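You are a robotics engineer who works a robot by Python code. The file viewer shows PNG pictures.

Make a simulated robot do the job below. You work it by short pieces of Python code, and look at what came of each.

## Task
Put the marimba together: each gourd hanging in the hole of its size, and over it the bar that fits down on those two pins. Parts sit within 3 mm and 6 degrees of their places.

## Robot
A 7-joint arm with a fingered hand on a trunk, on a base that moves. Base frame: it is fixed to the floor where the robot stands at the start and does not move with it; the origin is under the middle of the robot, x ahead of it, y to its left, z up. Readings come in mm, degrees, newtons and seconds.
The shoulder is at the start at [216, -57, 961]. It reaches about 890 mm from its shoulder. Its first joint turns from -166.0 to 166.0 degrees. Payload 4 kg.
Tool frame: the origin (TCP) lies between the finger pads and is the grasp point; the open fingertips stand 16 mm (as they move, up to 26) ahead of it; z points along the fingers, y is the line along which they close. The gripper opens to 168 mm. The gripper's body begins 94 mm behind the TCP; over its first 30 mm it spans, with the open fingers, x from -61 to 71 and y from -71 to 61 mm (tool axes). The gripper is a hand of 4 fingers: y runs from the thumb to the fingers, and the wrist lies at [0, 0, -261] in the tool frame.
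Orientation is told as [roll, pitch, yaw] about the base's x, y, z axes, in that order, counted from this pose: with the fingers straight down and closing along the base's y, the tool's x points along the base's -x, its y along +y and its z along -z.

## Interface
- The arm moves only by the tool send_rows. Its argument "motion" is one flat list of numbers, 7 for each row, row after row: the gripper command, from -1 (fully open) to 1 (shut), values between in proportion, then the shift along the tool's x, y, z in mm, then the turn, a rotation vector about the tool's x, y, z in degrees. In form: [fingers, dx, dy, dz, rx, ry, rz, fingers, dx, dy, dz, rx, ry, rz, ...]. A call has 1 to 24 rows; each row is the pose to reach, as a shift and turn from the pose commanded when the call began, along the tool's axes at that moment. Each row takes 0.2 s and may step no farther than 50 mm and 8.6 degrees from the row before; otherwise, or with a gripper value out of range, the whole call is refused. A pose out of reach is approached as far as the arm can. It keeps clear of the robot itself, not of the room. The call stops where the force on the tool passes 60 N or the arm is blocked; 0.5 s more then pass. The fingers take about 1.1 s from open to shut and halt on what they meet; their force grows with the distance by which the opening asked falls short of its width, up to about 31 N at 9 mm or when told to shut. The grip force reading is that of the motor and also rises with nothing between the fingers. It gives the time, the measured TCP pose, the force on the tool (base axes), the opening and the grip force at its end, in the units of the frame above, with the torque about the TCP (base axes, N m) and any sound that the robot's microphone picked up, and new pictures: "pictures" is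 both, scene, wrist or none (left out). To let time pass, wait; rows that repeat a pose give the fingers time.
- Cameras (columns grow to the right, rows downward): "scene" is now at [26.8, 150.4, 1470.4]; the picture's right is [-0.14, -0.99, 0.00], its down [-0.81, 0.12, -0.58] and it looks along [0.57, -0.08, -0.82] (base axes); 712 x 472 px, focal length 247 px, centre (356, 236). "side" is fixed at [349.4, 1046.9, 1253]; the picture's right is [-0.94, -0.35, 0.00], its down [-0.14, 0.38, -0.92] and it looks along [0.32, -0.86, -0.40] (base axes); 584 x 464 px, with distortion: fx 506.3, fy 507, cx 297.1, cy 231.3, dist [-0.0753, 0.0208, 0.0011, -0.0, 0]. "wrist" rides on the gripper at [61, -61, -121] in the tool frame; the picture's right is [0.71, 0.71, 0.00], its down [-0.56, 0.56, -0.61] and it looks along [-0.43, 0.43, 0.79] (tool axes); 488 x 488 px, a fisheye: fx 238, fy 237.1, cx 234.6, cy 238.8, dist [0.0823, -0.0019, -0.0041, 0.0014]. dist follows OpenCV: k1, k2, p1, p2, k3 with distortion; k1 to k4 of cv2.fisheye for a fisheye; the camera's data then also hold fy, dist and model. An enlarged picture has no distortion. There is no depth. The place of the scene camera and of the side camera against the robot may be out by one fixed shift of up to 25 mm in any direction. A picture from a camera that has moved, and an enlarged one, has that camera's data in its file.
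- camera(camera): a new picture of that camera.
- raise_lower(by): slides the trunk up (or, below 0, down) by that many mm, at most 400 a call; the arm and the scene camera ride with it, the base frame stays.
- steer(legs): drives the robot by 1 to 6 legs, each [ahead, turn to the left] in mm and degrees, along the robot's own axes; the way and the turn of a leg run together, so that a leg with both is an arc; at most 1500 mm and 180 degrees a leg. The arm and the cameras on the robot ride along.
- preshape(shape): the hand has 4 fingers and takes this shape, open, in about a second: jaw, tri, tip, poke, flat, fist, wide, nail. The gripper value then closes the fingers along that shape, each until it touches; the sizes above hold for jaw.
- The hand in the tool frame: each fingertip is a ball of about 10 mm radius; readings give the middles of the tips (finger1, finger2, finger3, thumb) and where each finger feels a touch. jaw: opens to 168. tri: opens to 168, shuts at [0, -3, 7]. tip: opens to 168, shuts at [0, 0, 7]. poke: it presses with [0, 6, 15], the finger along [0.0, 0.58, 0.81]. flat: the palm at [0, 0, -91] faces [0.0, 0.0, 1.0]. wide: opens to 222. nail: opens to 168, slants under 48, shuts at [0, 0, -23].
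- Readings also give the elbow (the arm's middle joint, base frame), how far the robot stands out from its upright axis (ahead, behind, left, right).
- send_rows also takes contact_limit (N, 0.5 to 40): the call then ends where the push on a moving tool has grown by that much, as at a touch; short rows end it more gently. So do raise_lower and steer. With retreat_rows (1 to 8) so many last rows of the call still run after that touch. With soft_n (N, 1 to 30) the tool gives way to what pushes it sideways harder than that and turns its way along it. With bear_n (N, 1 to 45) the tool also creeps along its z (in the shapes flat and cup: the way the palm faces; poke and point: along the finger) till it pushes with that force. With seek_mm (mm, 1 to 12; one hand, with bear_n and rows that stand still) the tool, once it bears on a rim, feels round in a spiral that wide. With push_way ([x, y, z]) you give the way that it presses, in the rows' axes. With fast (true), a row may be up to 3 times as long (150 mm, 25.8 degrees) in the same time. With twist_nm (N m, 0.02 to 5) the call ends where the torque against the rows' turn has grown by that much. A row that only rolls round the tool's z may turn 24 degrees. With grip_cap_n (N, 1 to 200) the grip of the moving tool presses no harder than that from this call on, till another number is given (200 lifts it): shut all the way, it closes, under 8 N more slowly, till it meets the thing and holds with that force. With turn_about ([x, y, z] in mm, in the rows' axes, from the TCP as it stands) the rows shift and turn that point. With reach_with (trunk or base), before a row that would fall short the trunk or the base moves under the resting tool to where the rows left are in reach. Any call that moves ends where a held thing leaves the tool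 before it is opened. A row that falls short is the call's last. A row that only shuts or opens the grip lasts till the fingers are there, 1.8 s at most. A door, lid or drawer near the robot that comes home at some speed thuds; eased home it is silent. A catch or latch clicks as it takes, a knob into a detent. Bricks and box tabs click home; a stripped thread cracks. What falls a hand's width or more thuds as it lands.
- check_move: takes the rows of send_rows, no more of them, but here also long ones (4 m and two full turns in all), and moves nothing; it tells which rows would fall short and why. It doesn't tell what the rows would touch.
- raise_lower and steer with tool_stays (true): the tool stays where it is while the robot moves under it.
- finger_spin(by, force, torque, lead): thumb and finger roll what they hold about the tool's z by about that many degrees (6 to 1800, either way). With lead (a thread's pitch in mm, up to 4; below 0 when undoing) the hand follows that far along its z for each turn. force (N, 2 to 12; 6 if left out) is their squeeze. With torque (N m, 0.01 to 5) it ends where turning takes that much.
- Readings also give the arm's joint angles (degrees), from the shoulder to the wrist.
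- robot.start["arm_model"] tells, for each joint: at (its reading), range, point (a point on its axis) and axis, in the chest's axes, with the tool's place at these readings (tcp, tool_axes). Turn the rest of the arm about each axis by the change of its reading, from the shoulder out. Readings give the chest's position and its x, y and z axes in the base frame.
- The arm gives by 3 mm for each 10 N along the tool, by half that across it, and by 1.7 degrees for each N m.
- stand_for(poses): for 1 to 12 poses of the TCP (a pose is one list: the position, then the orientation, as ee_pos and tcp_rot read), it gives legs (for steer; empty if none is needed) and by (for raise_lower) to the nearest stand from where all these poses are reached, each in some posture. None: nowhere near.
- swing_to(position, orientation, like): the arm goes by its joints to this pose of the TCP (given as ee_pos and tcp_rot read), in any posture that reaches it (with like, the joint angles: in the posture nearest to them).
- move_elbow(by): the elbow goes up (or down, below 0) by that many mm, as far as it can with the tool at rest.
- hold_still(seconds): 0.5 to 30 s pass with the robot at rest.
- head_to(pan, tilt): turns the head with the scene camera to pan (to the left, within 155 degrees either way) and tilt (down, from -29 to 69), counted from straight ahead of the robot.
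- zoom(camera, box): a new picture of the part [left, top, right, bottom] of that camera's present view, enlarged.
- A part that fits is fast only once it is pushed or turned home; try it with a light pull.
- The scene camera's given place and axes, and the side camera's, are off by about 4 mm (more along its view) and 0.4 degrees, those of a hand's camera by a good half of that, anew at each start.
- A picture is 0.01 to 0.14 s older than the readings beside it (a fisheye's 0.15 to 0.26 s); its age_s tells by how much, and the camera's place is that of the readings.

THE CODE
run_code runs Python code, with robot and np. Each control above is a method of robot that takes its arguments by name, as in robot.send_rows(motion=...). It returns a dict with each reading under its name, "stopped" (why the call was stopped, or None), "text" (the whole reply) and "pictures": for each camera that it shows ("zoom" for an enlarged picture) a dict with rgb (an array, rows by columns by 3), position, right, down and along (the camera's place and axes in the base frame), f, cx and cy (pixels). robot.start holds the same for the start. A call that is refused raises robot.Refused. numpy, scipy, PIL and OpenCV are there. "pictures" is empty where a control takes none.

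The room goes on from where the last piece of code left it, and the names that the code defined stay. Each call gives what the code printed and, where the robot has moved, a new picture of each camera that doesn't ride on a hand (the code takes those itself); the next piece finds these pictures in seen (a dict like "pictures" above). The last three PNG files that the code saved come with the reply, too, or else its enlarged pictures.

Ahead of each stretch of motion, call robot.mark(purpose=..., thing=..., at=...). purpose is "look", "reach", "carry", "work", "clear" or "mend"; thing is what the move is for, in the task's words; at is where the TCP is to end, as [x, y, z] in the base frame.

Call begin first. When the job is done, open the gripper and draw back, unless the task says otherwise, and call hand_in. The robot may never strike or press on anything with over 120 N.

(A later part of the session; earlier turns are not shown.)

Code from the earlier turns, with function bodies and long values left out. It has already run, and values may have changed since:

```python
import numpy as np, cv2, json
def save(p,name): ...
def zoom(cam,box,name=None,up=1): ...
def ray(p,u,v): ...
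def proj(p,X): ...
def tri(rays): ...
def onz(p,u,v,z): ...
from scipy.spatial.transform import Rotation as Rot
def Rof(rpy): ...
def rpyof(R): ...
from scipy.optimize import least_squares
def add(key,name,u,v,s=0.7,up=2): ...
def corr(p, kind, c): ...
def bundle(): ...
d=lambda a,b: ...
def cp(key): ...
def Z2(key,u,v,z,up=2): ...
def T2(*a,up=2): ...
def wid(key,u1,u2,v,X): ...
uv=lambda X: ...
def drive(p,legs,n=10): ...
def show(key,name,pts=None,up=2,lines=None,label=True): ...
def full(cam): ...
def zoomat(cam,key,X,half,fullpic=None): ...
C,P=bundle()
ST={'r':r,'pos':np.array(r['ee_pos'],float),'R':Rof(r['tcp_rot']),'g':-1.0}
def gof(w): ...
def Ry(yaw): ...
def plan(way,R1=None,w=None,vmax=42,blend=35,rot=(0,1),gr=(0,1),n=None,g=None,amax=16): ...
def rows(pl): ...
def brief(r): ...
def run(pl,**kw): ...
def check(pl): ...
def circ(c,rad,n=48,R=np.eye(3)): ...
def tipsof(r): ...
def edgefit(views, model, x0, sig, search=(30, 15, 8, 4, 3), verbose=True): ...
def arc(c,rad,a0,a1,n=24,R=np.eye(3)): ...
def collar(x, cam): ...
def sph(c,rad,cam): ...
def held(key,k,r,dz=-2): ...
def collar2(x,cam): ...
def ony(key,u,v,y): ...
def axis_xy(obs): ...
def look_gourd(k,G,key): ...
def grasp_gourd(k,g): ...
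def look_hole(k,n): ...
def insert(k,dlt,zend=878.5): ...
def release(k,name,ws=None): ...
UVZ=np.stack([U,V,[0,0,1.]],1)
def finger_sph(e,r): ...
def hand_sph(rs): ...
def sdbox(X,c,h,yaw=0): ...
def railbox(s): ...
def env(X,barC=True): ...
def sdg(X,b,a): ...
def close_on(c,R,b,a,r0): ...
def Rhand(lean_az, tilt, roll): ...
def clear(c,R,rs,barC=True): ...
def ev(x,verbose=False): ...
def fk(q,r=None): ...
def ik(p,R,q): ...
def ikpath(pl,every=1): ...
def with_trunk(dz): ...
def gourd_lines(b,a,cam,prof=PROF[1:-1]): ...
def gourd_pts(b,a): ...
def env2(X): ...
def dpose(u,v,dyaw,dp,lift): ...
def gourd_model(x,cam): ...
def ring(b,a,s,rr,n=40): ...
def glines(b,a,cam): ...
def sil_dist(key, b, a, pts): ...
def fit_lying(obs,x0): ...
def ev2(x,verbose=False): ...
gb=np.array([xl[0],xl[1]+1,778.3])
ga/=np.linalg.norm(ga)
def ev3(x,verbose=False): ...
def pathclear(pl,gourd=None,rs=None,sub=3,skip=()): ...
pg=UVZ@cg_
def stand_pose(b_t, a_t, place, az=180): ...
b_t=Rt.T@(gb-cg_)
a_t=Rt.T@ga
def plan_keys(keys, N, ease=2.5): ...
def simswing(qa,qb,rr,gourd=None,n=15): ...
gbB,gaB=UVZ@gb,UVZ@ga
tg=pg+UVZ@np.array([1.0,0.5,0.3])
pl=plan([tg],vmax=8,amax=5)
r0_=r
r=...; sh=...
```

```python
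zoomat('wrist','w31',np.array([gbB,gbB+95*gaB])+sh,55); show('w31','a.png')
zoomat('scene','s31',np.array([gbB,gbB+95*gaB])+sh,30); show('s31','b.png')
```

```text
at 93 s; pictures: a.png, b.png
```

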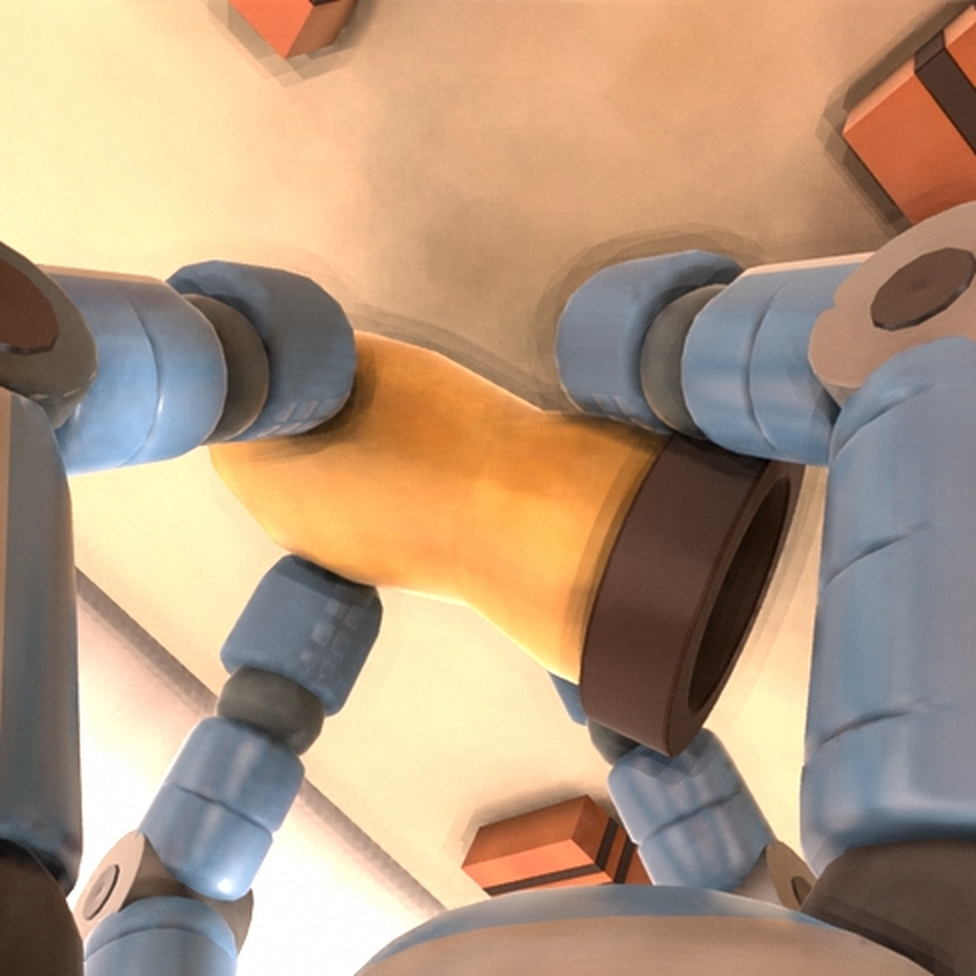

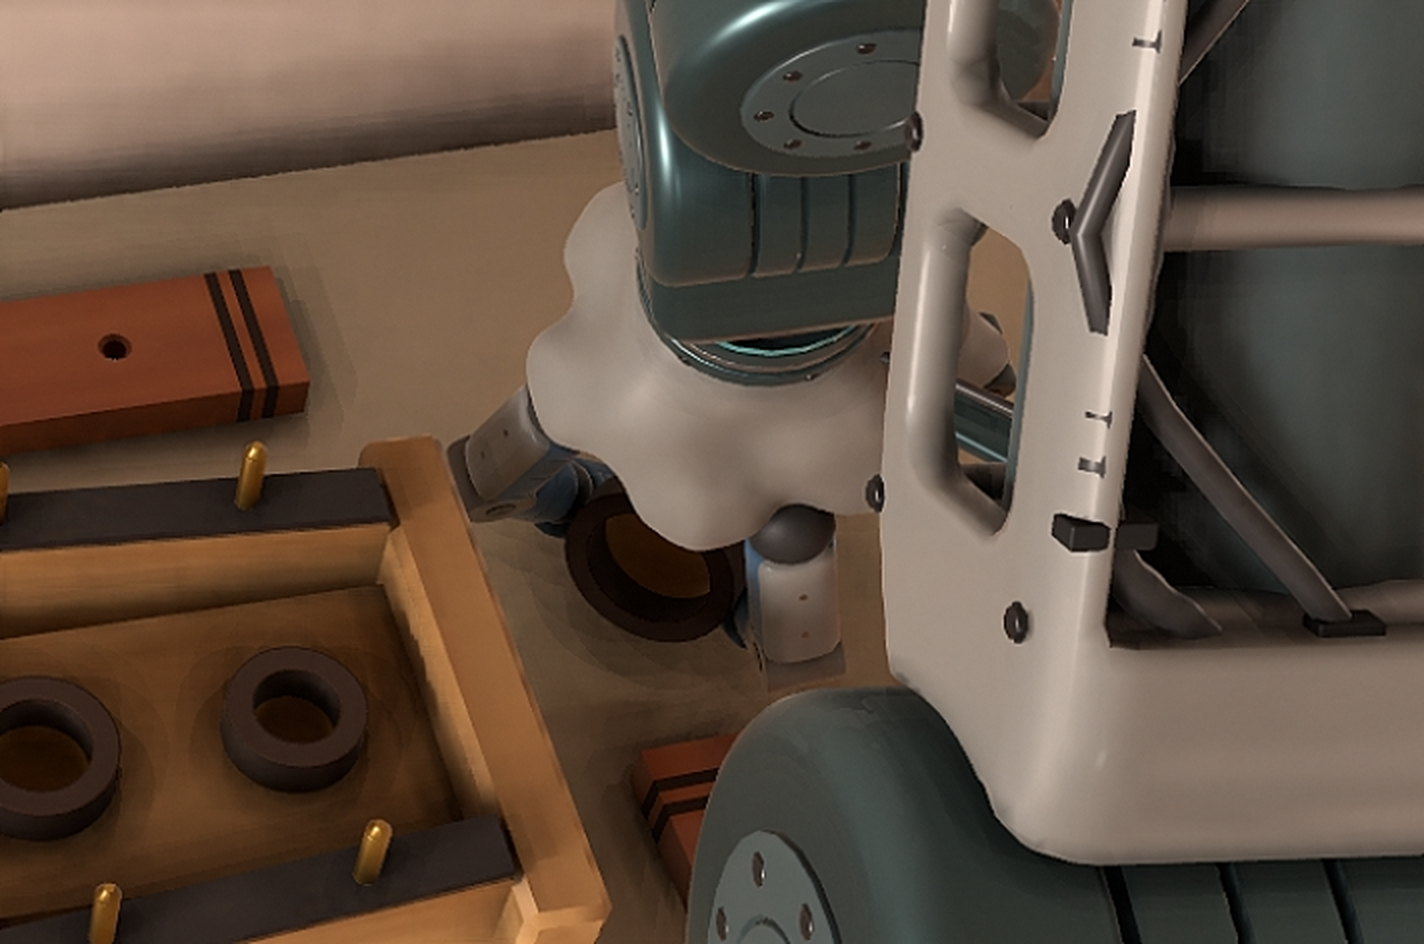

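```python
def fit_held(key,pts,b0,a0,r,rings_pts=()):
    Rn=Rof(r['tcp_rot']); p=np.array(r['ee_pos'])
    e1=np.cross(a0,[1,-1,.3]); e1/=np.linalg.norm(e1); e2=np.cross(a0,e1)
    def pose(x):
        a=a0+e1*x[3]/100+e2*x[4]/100; return b0+x[:3],a/np.linalg.norm(a)
    def res(x):
        b,a=pose(x); out=[sil_dist(key,p+Rn@b,Rn@a,(np.array(pts)+.5)/2-.5),x*.02]
        for s,rr,qs in rings_pts:
            L=proj(cp(key),ring(p+Rn@b,Rn@a,s,rr,400)); out.append([np.linalg.norm(L-((np.array(q)+.5)/2-.5),axis=1).min() for q in qs])
        return np.concatenate(out)
    s=least_squares(res,np.zeros(5)+1,diff_step=1e-3,loss='soft_l1'); b,a=pose(s.x)
    print('res',np.round(s.fun,1)); print('b_t',b,'a_t',np.round(a,3).tolist(),'phi',round(np.degrees(np.arccos(-a[2])),1),'world b',uv(p+Rn@b),'elev',round(np.degrees(np.arcsin((Rn@a)[2])),1))
    show(key,'a.png',lines=glines(p+Rn@b,Rn@a,cp(key))); return b,a
b_t,a_t=fit_held('w31',[(212,460),(240,503),(275,541),(390,587),(465,605),(520,643),(570,680),(600,722),(660,752),(700,733),(760,630),(795,530),(365,332),(445,355),(500,385),(540,409)],b_t,a_t,r,
   rings_pts=[(82,25.2,[(650,468),(610,555),(584,650)]),(95,25.2,[(735,520),(695,615),(672,700)])])
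```

```text
res [ 0.2  1.   0.4 -2.9 -1.8 -2.9  0.1  0.3  1.2 -0.8  1.8  1.   0.7 -0.2 -1.1 -1.9  0.1  0.   0.   0.3  0.   1.3  1.2  1.   1.   1.4  0.7]
b_t [-22.6 -27.5  32. ] a_t [0.596, 0.573, -0.563] phi 55.7 world b [ 809.6 -161.4  791. ] elev 11.6
at 93 s; pictures: a.png
```

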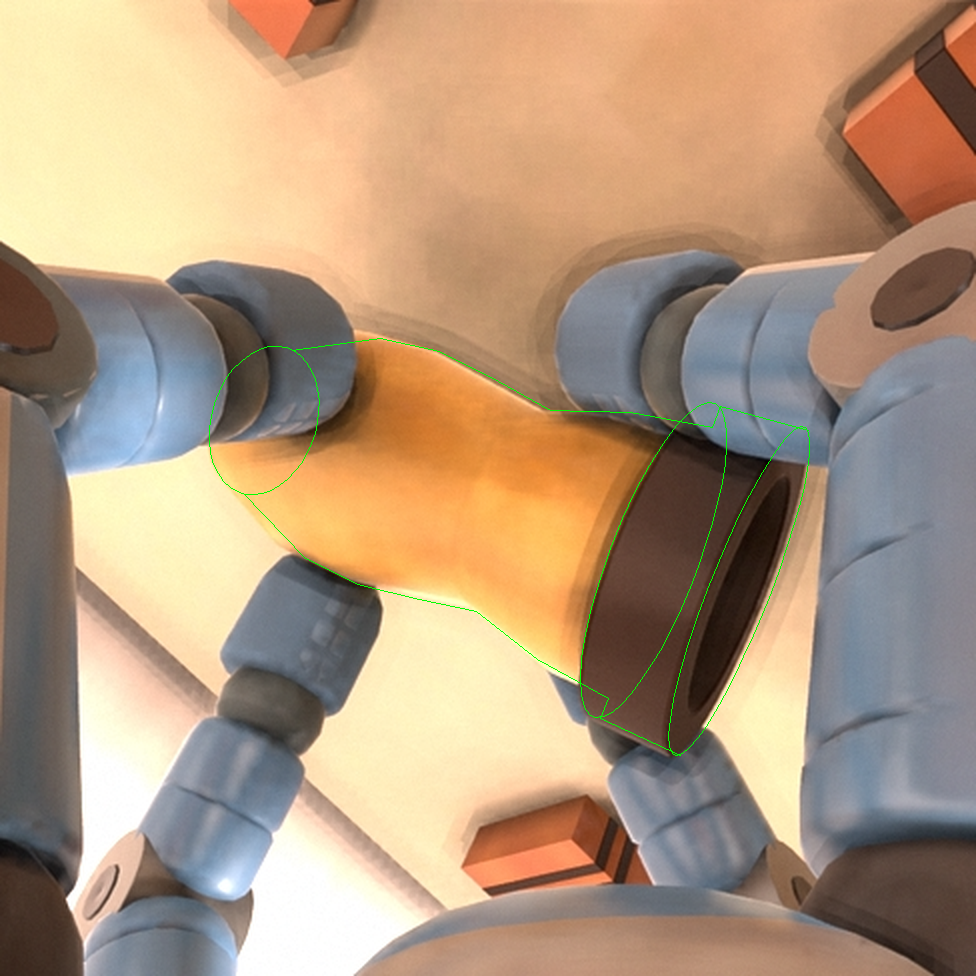

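```python
def envclear(pl,rs,b_t=None,a_t=None):
    q=ST['r']['joint angles']
    for i,(p,R,g) in enumerate(pl):
        Pp,s=hand_sph(rs); X=(p+Pp@R.T)@UVZ; dh={k:round(float((v-s).min())) for k,v in env2(X).items() if (v-s).min()<22}
        dg={k:round(float(v.min())) for k,v in env2(gourd_pts(UVZ.T@(p+R@b_t),UVZ.T@R@a_t+[1e-4,0,0])).items() if v.min()<40} if b_t is not None else None
        q,e=ik(p,R,q); print(i,uv(p),np.round(q).astype(int).tolist(),round(e,1),dh,dg)
def rot_a(a_t,deg):
    ax=np.cross(a_t,[0,0,-1.]); ax/=np.linalg.norm(ax); return Rot.from_rotvec(ax*np.radians(deg)).as_matrix()
Rr=rot_a(a_t,3); c7=np.array([0,0,7.])
ps,Rs=stand_pose(Rr@(b_t-c7)+c7,Rr@a_t,[855,-148,757.7+16],183)
pl=plan([UVZ@np.array([815,-140,828.]),UVZ@ps],UVZ@Rs,blend=25,vmax=8,amax=4,rot=(.08,1))
envclear(pl,[35]*4,b_t,a_t); check(pl)
```

```text
0 [ 779.8 -125.9  806.5] [23, -17, 27, 141, 13, -6, -97] 0.0 {'table': 22, 'endR': 19} {'table': 16, 'barD': 28}
1 [ 782.3 -126.9  808. ] [23, -17, 26, 141, 13, -6, -97] 0.0 {'endR': 21} {'table': 18, 'barD': 31}
2 [ 785.4 -128.1  809.9] [24, -16, 26, 140, 10, -4, -95] 0.0 {} {'table': 19, 'barD': 36}
3 [ 788.5 -129.4  811.8] [25, -15, 25, 139, 8, -3, -93] 0.0 {} {'table': 20}
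4 [ 791.6 -130.6  813.6] [26, -13, 25, 138, 5, -2, -90] 0.0 {} {'table': 21}
5 [ 794.6 -131.8  815.5] [27, -12, 25, 137, 2, -1, -86] 0.0 {} {'table': 22}
6 [ 797.7 -133.1  817.4] [28, -10, 25, 136, -1, -1, -83] 0.0 {} {'table': 22}
7 [ 800.9 -134.3  819.2] [29, -8, 25, 136, -5, 0, -79] 0.0 {} {'table': 21}
8 [ 804.1 -135.6  820.8] [30, -6, 25, 135, -9, 0, -74] 0.0 {} {'table': 21}
9 [ 807.4 -136.9  822.2] [31, -4, 26, 135, -12, -1, -70] 0.0 {} {'table': 20}
10 [ 810.8 -138.2  823.3] [32, -3, 27, 135, -16, -2, -65] 0.0 {} {'table': 19}
11 [ 814.2 -139.6  824.3] [33, -1, 28, 135, -19, -4, -61] 0.0 {} {'table': 19}
12 [ 817.8 -140.9  824.9] [33, 1, 30, 135, -23, -6, -56] 0.0 {} {'table': 18}
13 [ 821.3 -142.3  825.3] [34, 3, 31, 135, -26, -8, -52] 0.0 {} {'table': 17}
14 [ 824.9 -143.6  825.4] [34, 5, 33, 136, -29, -11, -48] 0.0 {} {'table': 16}
15 [ 828.4 -145.   825.1] [35, 6, 35, 136, -32, -14, -44] 0.0 {} {'table': 15}
16 [ 832.  -146.3  824.6] [35, 8, 37, 137, -35, -17, -40] 0.0 {} {'table': 15}
17 [ 835.5 -147.6  823.9] [35, 9, 40, 137, -38, -21, -37] 0.0 {} {'table': 14}
18 [ 839.  -148.9  823.2] [34, 11, 42, 137, -41, -24, -34] 0.0 {} {'table': 14}
19 [ 842.6 -150.2  822.5] [34, 12, 44, 137, -43, -27, -31] 0.0 {} {'table': 14}
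20 [ 846.1 -151.5  821.8] [34, 13, 46, 138, -45, -30, -29] 0.0 {} {'table': 14}
21 [ 848.2 -152.3  821.4] [33, 14, 48, 138, -48, -32, -27] 0.0 {} {'table': 15}
22 [ 848.9 -152.5  821.2] [33, 14, 50, 138, -50, -35, -25] 0.0 {} {'table': 15}
23 rows every row is in reach
fingertips at the last pose, as now bent (base frame): [[876.0, 44.0, 839.0], [887.0, -5.0, 838.0], [860.0, -9.0, 799.0], [848.0, 37.0, 799.0]]
at 93 s; pictures: scene, side
```

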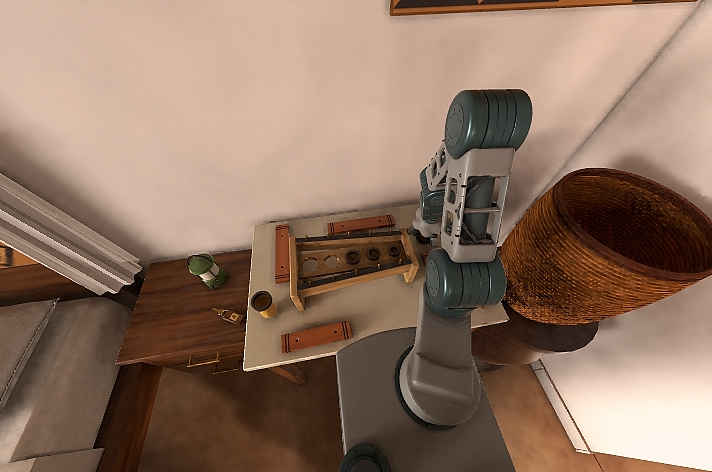

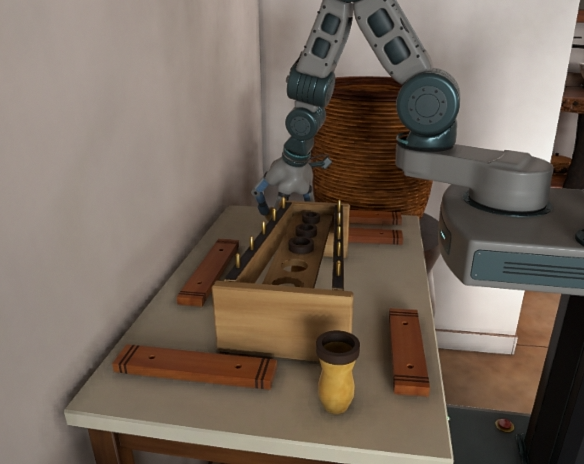

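```python
r=run(pl)
Rn=Rof(r['tcp_rot']); bB=r['ee_pos']+Rn@b_t; aB=Rn@a_t
zoomat('side','d32',np.array([bB,bB+95*aB]),30); show('d32','c.png')
zoomat('scene','s32',np.array([bB,bB+95*aB]),30); show('s32','b.png')
zoomat('wrist','w32',np.array([bB,bB+95*aB]),55); show('w32','a.png',lines=glines(bB,aB,cp('w32')))
```

```text
{'stopped': 'stopped in row 6: the held thing left the tool; the commanded pose is now the measured one', 'time_s': 94.7, 'ee_pos': [800.3, 27.3, 814.1], 'tcp_rot': [-7.3, -19.5, -0.6], 'wrist_force': [0.1, -0.6, -0.4], 'ft_torque': [0.02, -0.05, -0.01], 'width': 48.8, 'gripper_force': 9.7, 'fingertips': [[36.1, -0.6, 5.1], [0.3, 33.6, 4.7], [-20.6, 0.2, 2.0], [-0.3, -25.3, 3.4]], 'joint angles': [25.1, -13.9, 24.9, 138.8, 7.1, -3.4, -90.5], 'trunk travel left (down, up)': [-583.0, 7.0]}
  > touch: [[34.1, 4.4, -2.8], [5.0, 34.2, -4.6], [-15.2, -1.2, 7.8], -]
  > joints allow a turn about the tool's z of: [290.0, -90.0]
  > stopped in row 6: the held thing left the tool; the commanded pose is now the measured one
off [-62.   11.5  -7.1]
at 95 s; pictures: scene, side, c.png, b.png, a.png
```

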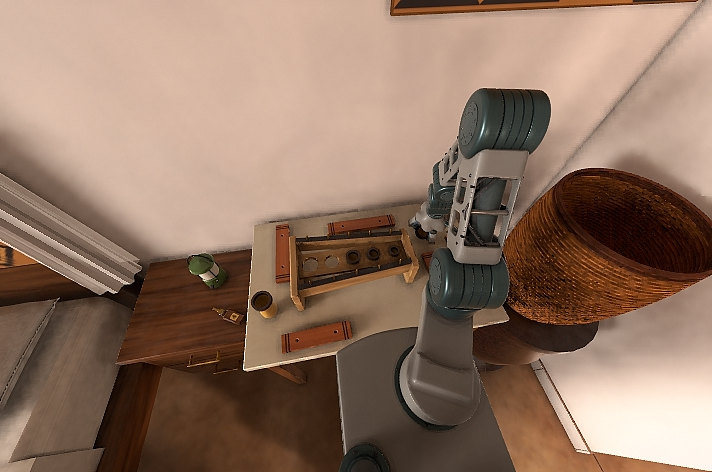

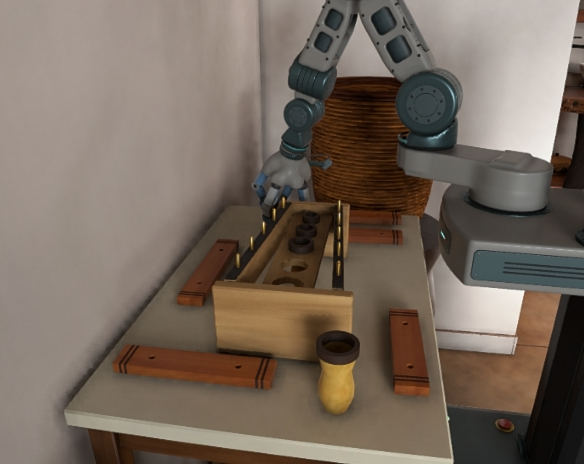

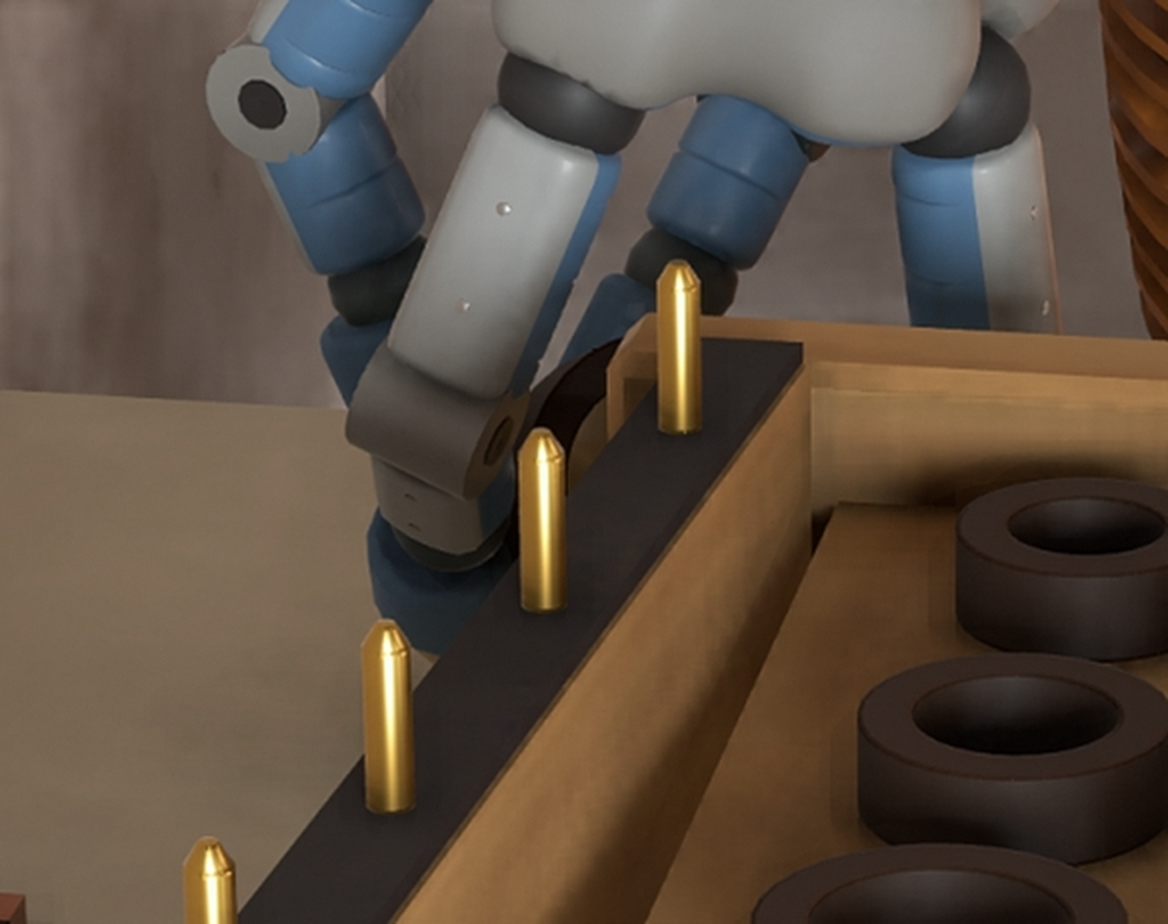

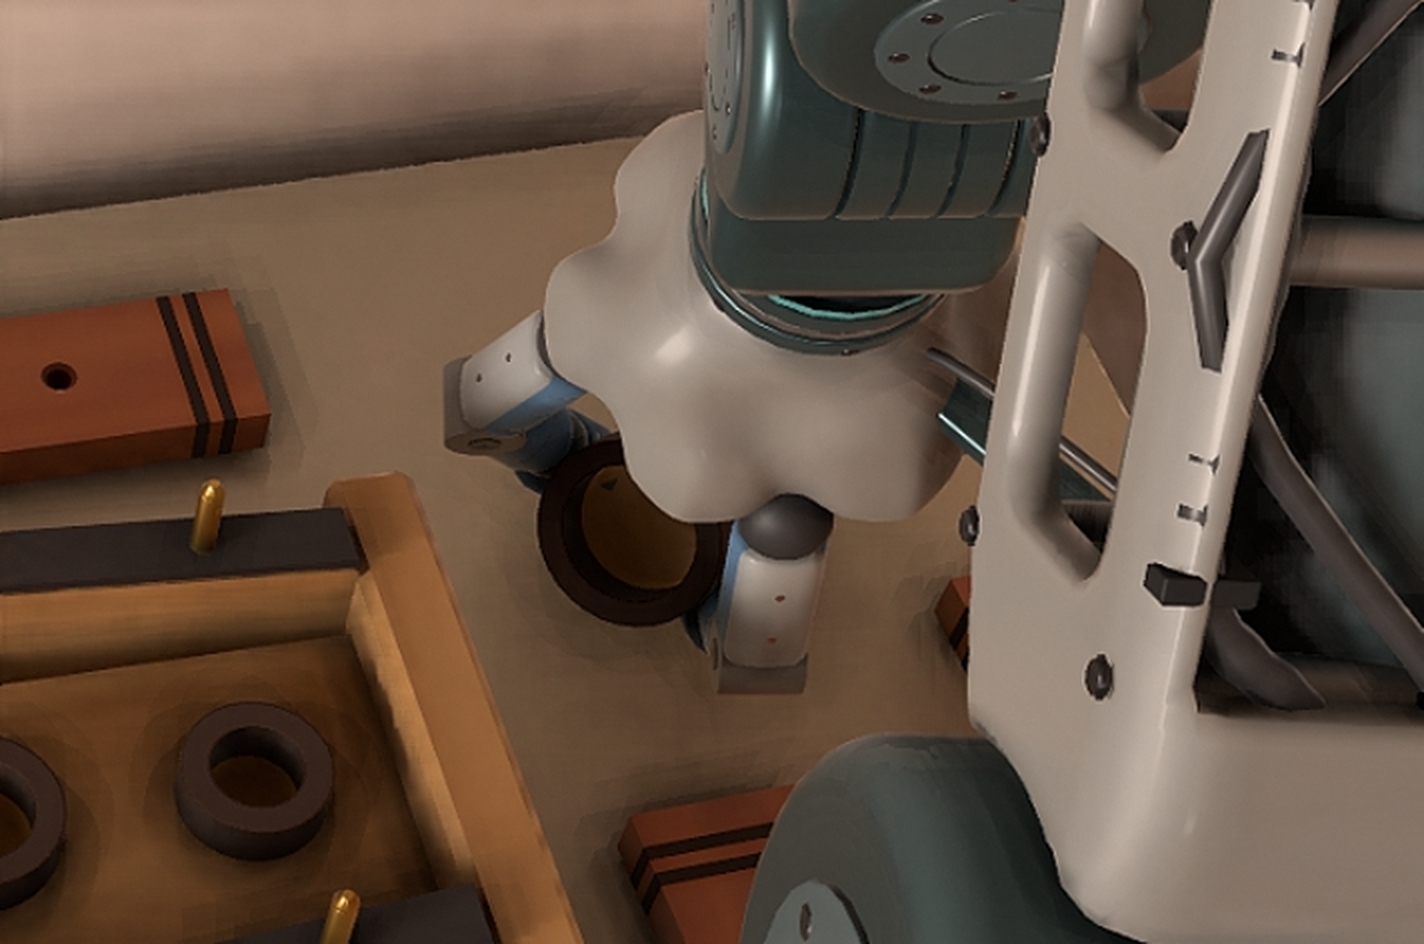

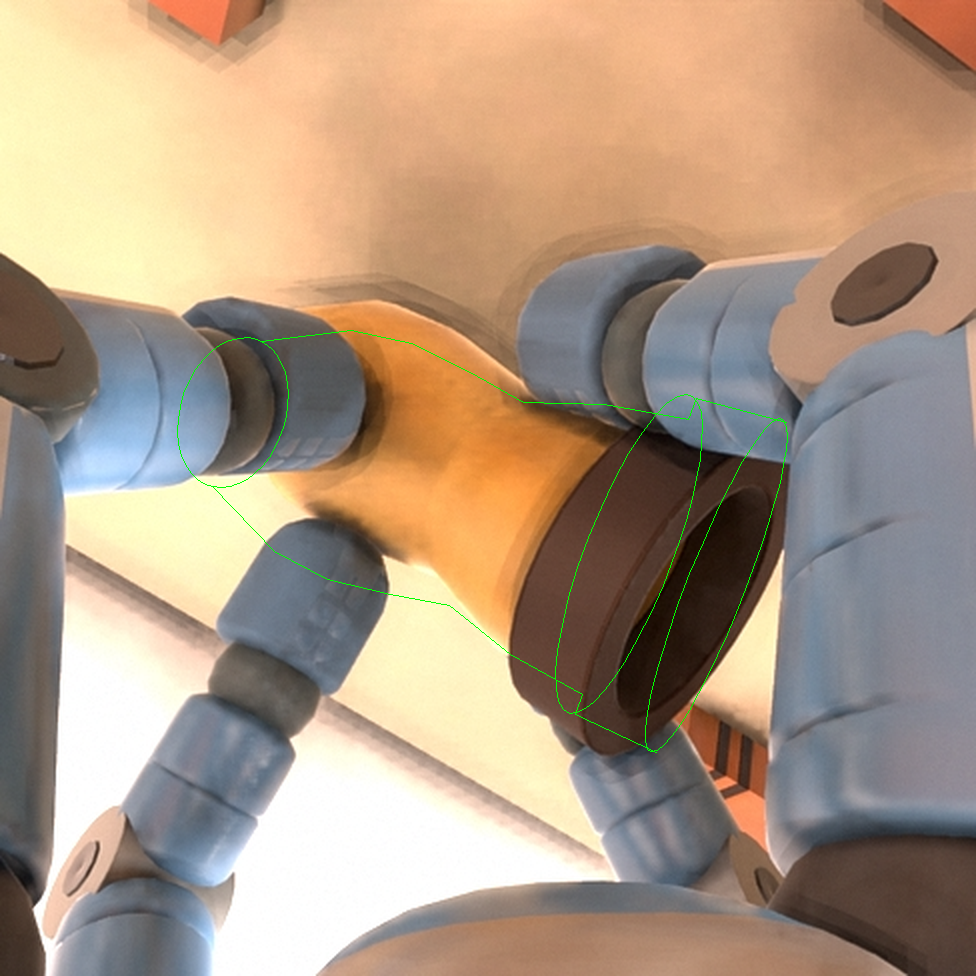

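```python
zoomat('wrist','w33',np.array([bB,bB+95*aB]),55); show('w33','a.png')
print(robot.camera(camera='wrist')['text'])
```

```text
taken
at 95 s; pictures: a.png
```

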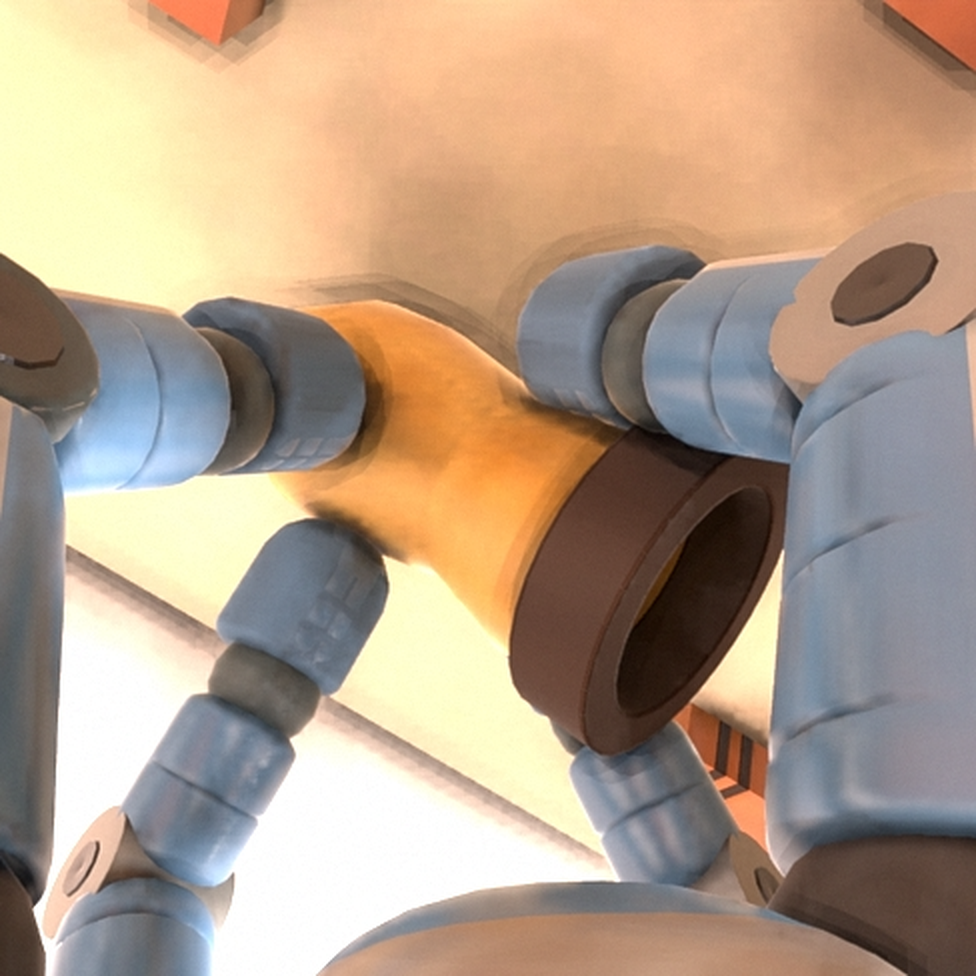

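```python
Rr=rot_a(a_t,15); cc=b_t+a_t*70
b_t,a_t=fit_held('w33',[(272,478),(295,506),(410,562),(435,570),(470,612),(508,648),(515,685),(548,716),(590,748),(625,750),(720,670),(775,570),(315,307),(380,301),(440,322),(490,358),(520,385)],Rr@(b_t-cc)+cc,Rr@a_t,r,
   rings_pts=[(82,25.2,[(610,443),(555,520),(518,600)]),(95,25.2,[(700,475),(640,560),(597,650)])])
Rn=Rof(r['tcp_rot']); gp=gourd_pts(uv(r['ee_pos']+Rn@b_t),UVZ.T@Rn@a_t); print(gp[:,2].min(),uv(r['ee_pos']+Rn@(b_t+95*a_t)))
for t in r['fingertips']:
    q=np.array(t)-b_t; s=q@a_t; print(t,round(s),round(np.linalg.norm(q-s*a_t),1),q-s*a_t)
```

```text
res [ 0.3  0.3 -3.  -3.6 -1.8 -2.1  0.5  0.8  1.4 -0.3  1.7  0.1  0.5  0.7 -0.5 -2.5 -4.3 -0.  -0.   0.  -0.1  0.   0.1  1.6  0.6  2.2  0.3  0.1]
b_t [-15.1 -20.4  46. ] a_t [0.487, 0.478, -0.731] phi 43.0 world b [ 812.9 -160.5  778.6] elev 27.7
765.7965761566508 [760.7 -94.5 822.7]
[36.1, -0.6, 5.1] 64 23.6 [ 19.9 -10.9   6.1]
[0.3, 33.6, 4.7] 63 28.7 [-15.5  23.7   5.2]
[-20.6, 0.2, 2.0] 39 29.0 [-24.6   1.8 -15.2]
[-0.3, -25.3, 3.4] 36 27.6 [ -2.7 -22.1 -16.2]
at 95 s; pictures: a.png
```

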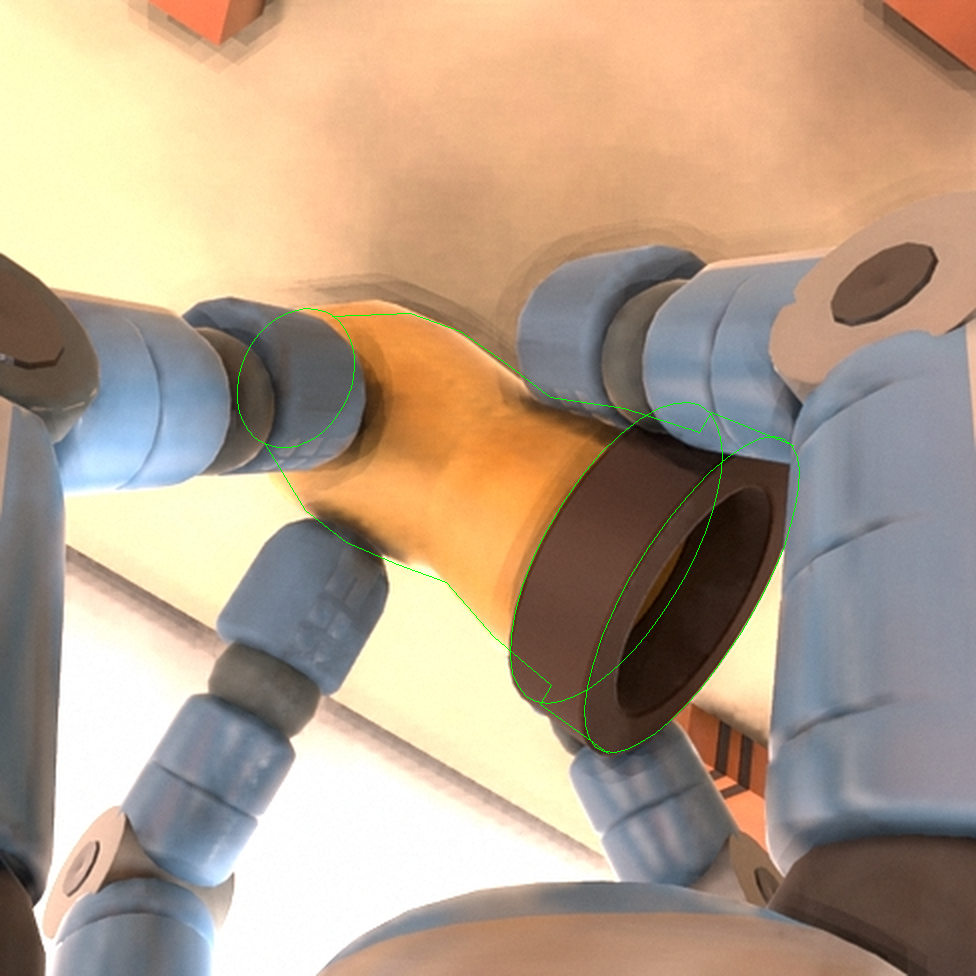

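```python
def upright_plan(b_t,a_t,place,az,extra=0,mid=8):
    cc=b_t+a_t*60; Rr=rot_a(a_t,extra); b2=Rr@(b_t-cc)+cc; a2=Rr@a_t
    ps,Rs=stand_pose(b2,a2,place,az); Rs=UVZ@Rs
    rv=Rot.from_matrix(ST['R'].T@Rs).as_rotvec(); ang=np.degrees(np.linalg.norm(rv))
    N=max(3,int(np.ceil(ang/7.5+1.6))); k=np.arange(N); st=np.minimum(np.minimum(k+.7,N-k-.4),2); f=np.cumsum(st)/st.sum()
    def low(R,b,a): return gourd_pts(UVZ.T@R@b,UVZ.T@R@a+[1e-4,0,0])[:,2].min()
    z0=ST['pos'][2]+low(ST['R'],b_t,a_t); out=[]
    for t in f:
        R=ST['R']@Rot.from_rotvec(rv*t).as_matrix(); p=ST['pos']*(1-t)+(UVZ@ps)*t
        p[2]=z0*(1-t)+place[2]*t+mid*np.sin(np.pi*t)-low(R,b_t*(1-t)+b2*t,a_t*(1-t)+a2*t); out.append((p,R,ST['g']))
    return out
pl=upright_plan(b_t,a_t,[850,-145,757.7+17],186,extra=4,mid=4)
envclear(pl,[36,34,22,25],b_t,a_t); check(pl)
```

```text
0 [ 791.3 -129.6  815.1] [25, -13, 25, 139, 6, -3, -89] 0.0 {} {'table': 9}
1 [ 793.7 -130.7  817.6] [26, -12, 24, 138, 4, -1, -85] 0.0 {} {'table': 10}
2 [ 796.6 -132.   820.4] [26, -10, 24, 137, 1, 0, -80] 0.0 {} {'table': 11}
3 [ 799.4 -133.3  823. ] [27, -8, 24, 136, -2, 1, -75] 0.0 {} {'table': 13}
4 [ 802.3 -134.6  825.4] [27, -6, 24, 135, -4, 2, -70] 0.0 {} {'table': 14}
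5 [ 805.1 -135.9  827.6] [27, -4, 24, 135, -7, 3, -64] 0.0 {} {'table': 15}
6 [ 808.  -137.2  829.4] [28, -2, 24, 134, -9, 3, -59] 0.0 {} {'table': 16}
7 [ 810.9 -138.5  830.8] [28, 0, 24, 134, -12, 2, -54] 0.0 {} {'table': 17}
8 [ 813.7 -139.8  831.9] [28, 1, 25, 134, -14, 1, -48] 0.0 {} {'table': 17}
9 [ 816.6 -141.1  832.6] [29, 3, 26, 134, -17, 0, -43] 0.0 {} {'table': 18}
10 [ 819.4 -142.4  832.8] [29, 5, 26, 134, -19, -1, -37] 0.0 {} {'table': 18}
11 [ 822.3 -143.7  832.7] [29, 7, 27, 134, -21, -3, -32] 0.0 {} {'table': 18}
12 [ 825.1 -145.   832.1] [28, 9, 29, 135, -23, -5, -27] 0.0 {} {'table': 18}
13 [ 828.  -146.3  831.2] [28, 10, 30, 135, -25, -7, -22] 0.0 {} {'table': 18}
14 [ 830.9 -147.6  829.9] [28, 12, 31, 136, -27, -10, -17] 0.0 {} {'table': 17}
15 [ 833.7 -148.9  828.3] [27, 14, 32, 136, -28, -13, -12] 0.0 {} {'table': 17}
16 [ 836.  -150.   826.9] [27, 15, 34, 136, -30, -15, -8] 0.0 {} {'table': 16}
17 [ 836.9 -150.4  826.3] [26, 16, 34, 137, -30, -16, -6] 0.0 {} {'table': 16}
18 rows every row is in reach
fingertips at the last pose, as now bent (base frame): [[865.0, 45.0, 838.0], [878.0, -2.0, 836.0], [845.0, -3.0, 814.0], [834.0, 28.0, 812.0]]
at 95 s; pictures: scene, side
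```

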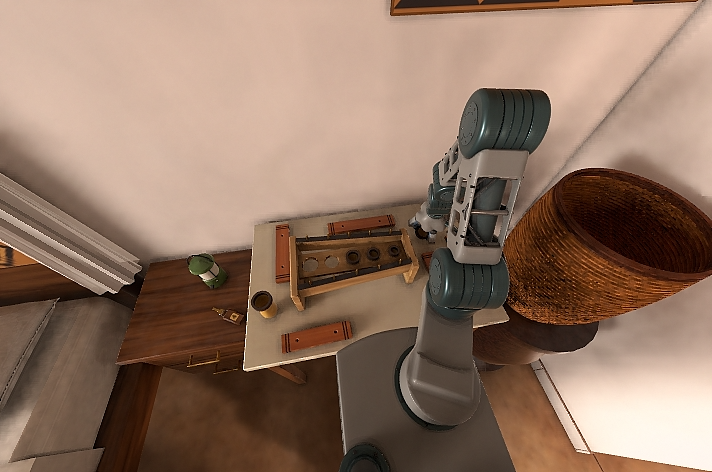

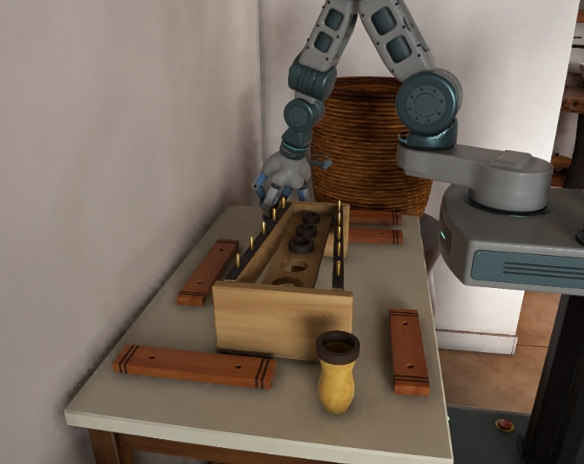

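```python
r=run(pl)
Rn=Rof(r['tcp_rot']); bB=r['ee_pos']+Rn@b_t; aB=Rn@a_t
zoomat('side','d34',np.array([bB,bB+95*aB]),30); show('d34','c.png')
zoomat('scene','s34',np.array([bB,bB+95*aB]),30); show('s34','b.png')
zoomat('wrist','w34',np.array([bB,bB+95*aB]),55); show('w34','a.png')
```

```text
{'stopped': None, 'time_s': 98.5, 'ee_pos': [847.8, 14.5, 825.3], 'tcp_rot': [29.6, 26.9, -111.1], 'wrist_force': [0.1, 0.4, 0.2], 'ft_torque': [0.01, -0.02, 0.03], 'width': 48.8, 'gripper_force': 9.8, 'fingertips': [[35.2, 1.1, 4.5], [0.5, 33.1, 5.0], [-20.6, 0.2, 2.0], [-0.3, -25.3, 3.4]], 'joint angles': [26.7, 15.7, 34.5, 136.3, -30.3, -16.0, -6.3], 'trunk travel left (down, up)': [-583.0, 7.0]}
  > touch: [[33.8, 4.3, -2.8], [5.1, 33.7, -5.0], [-15.0, -1.8, 6.8], -]
  > joints allow a turn about the tool's z of: [180.0, -190.0]
off [-2.3 -1.1 -1. ]
at 99 s; pictures: scene, side, c.png, b.png, a.png
```

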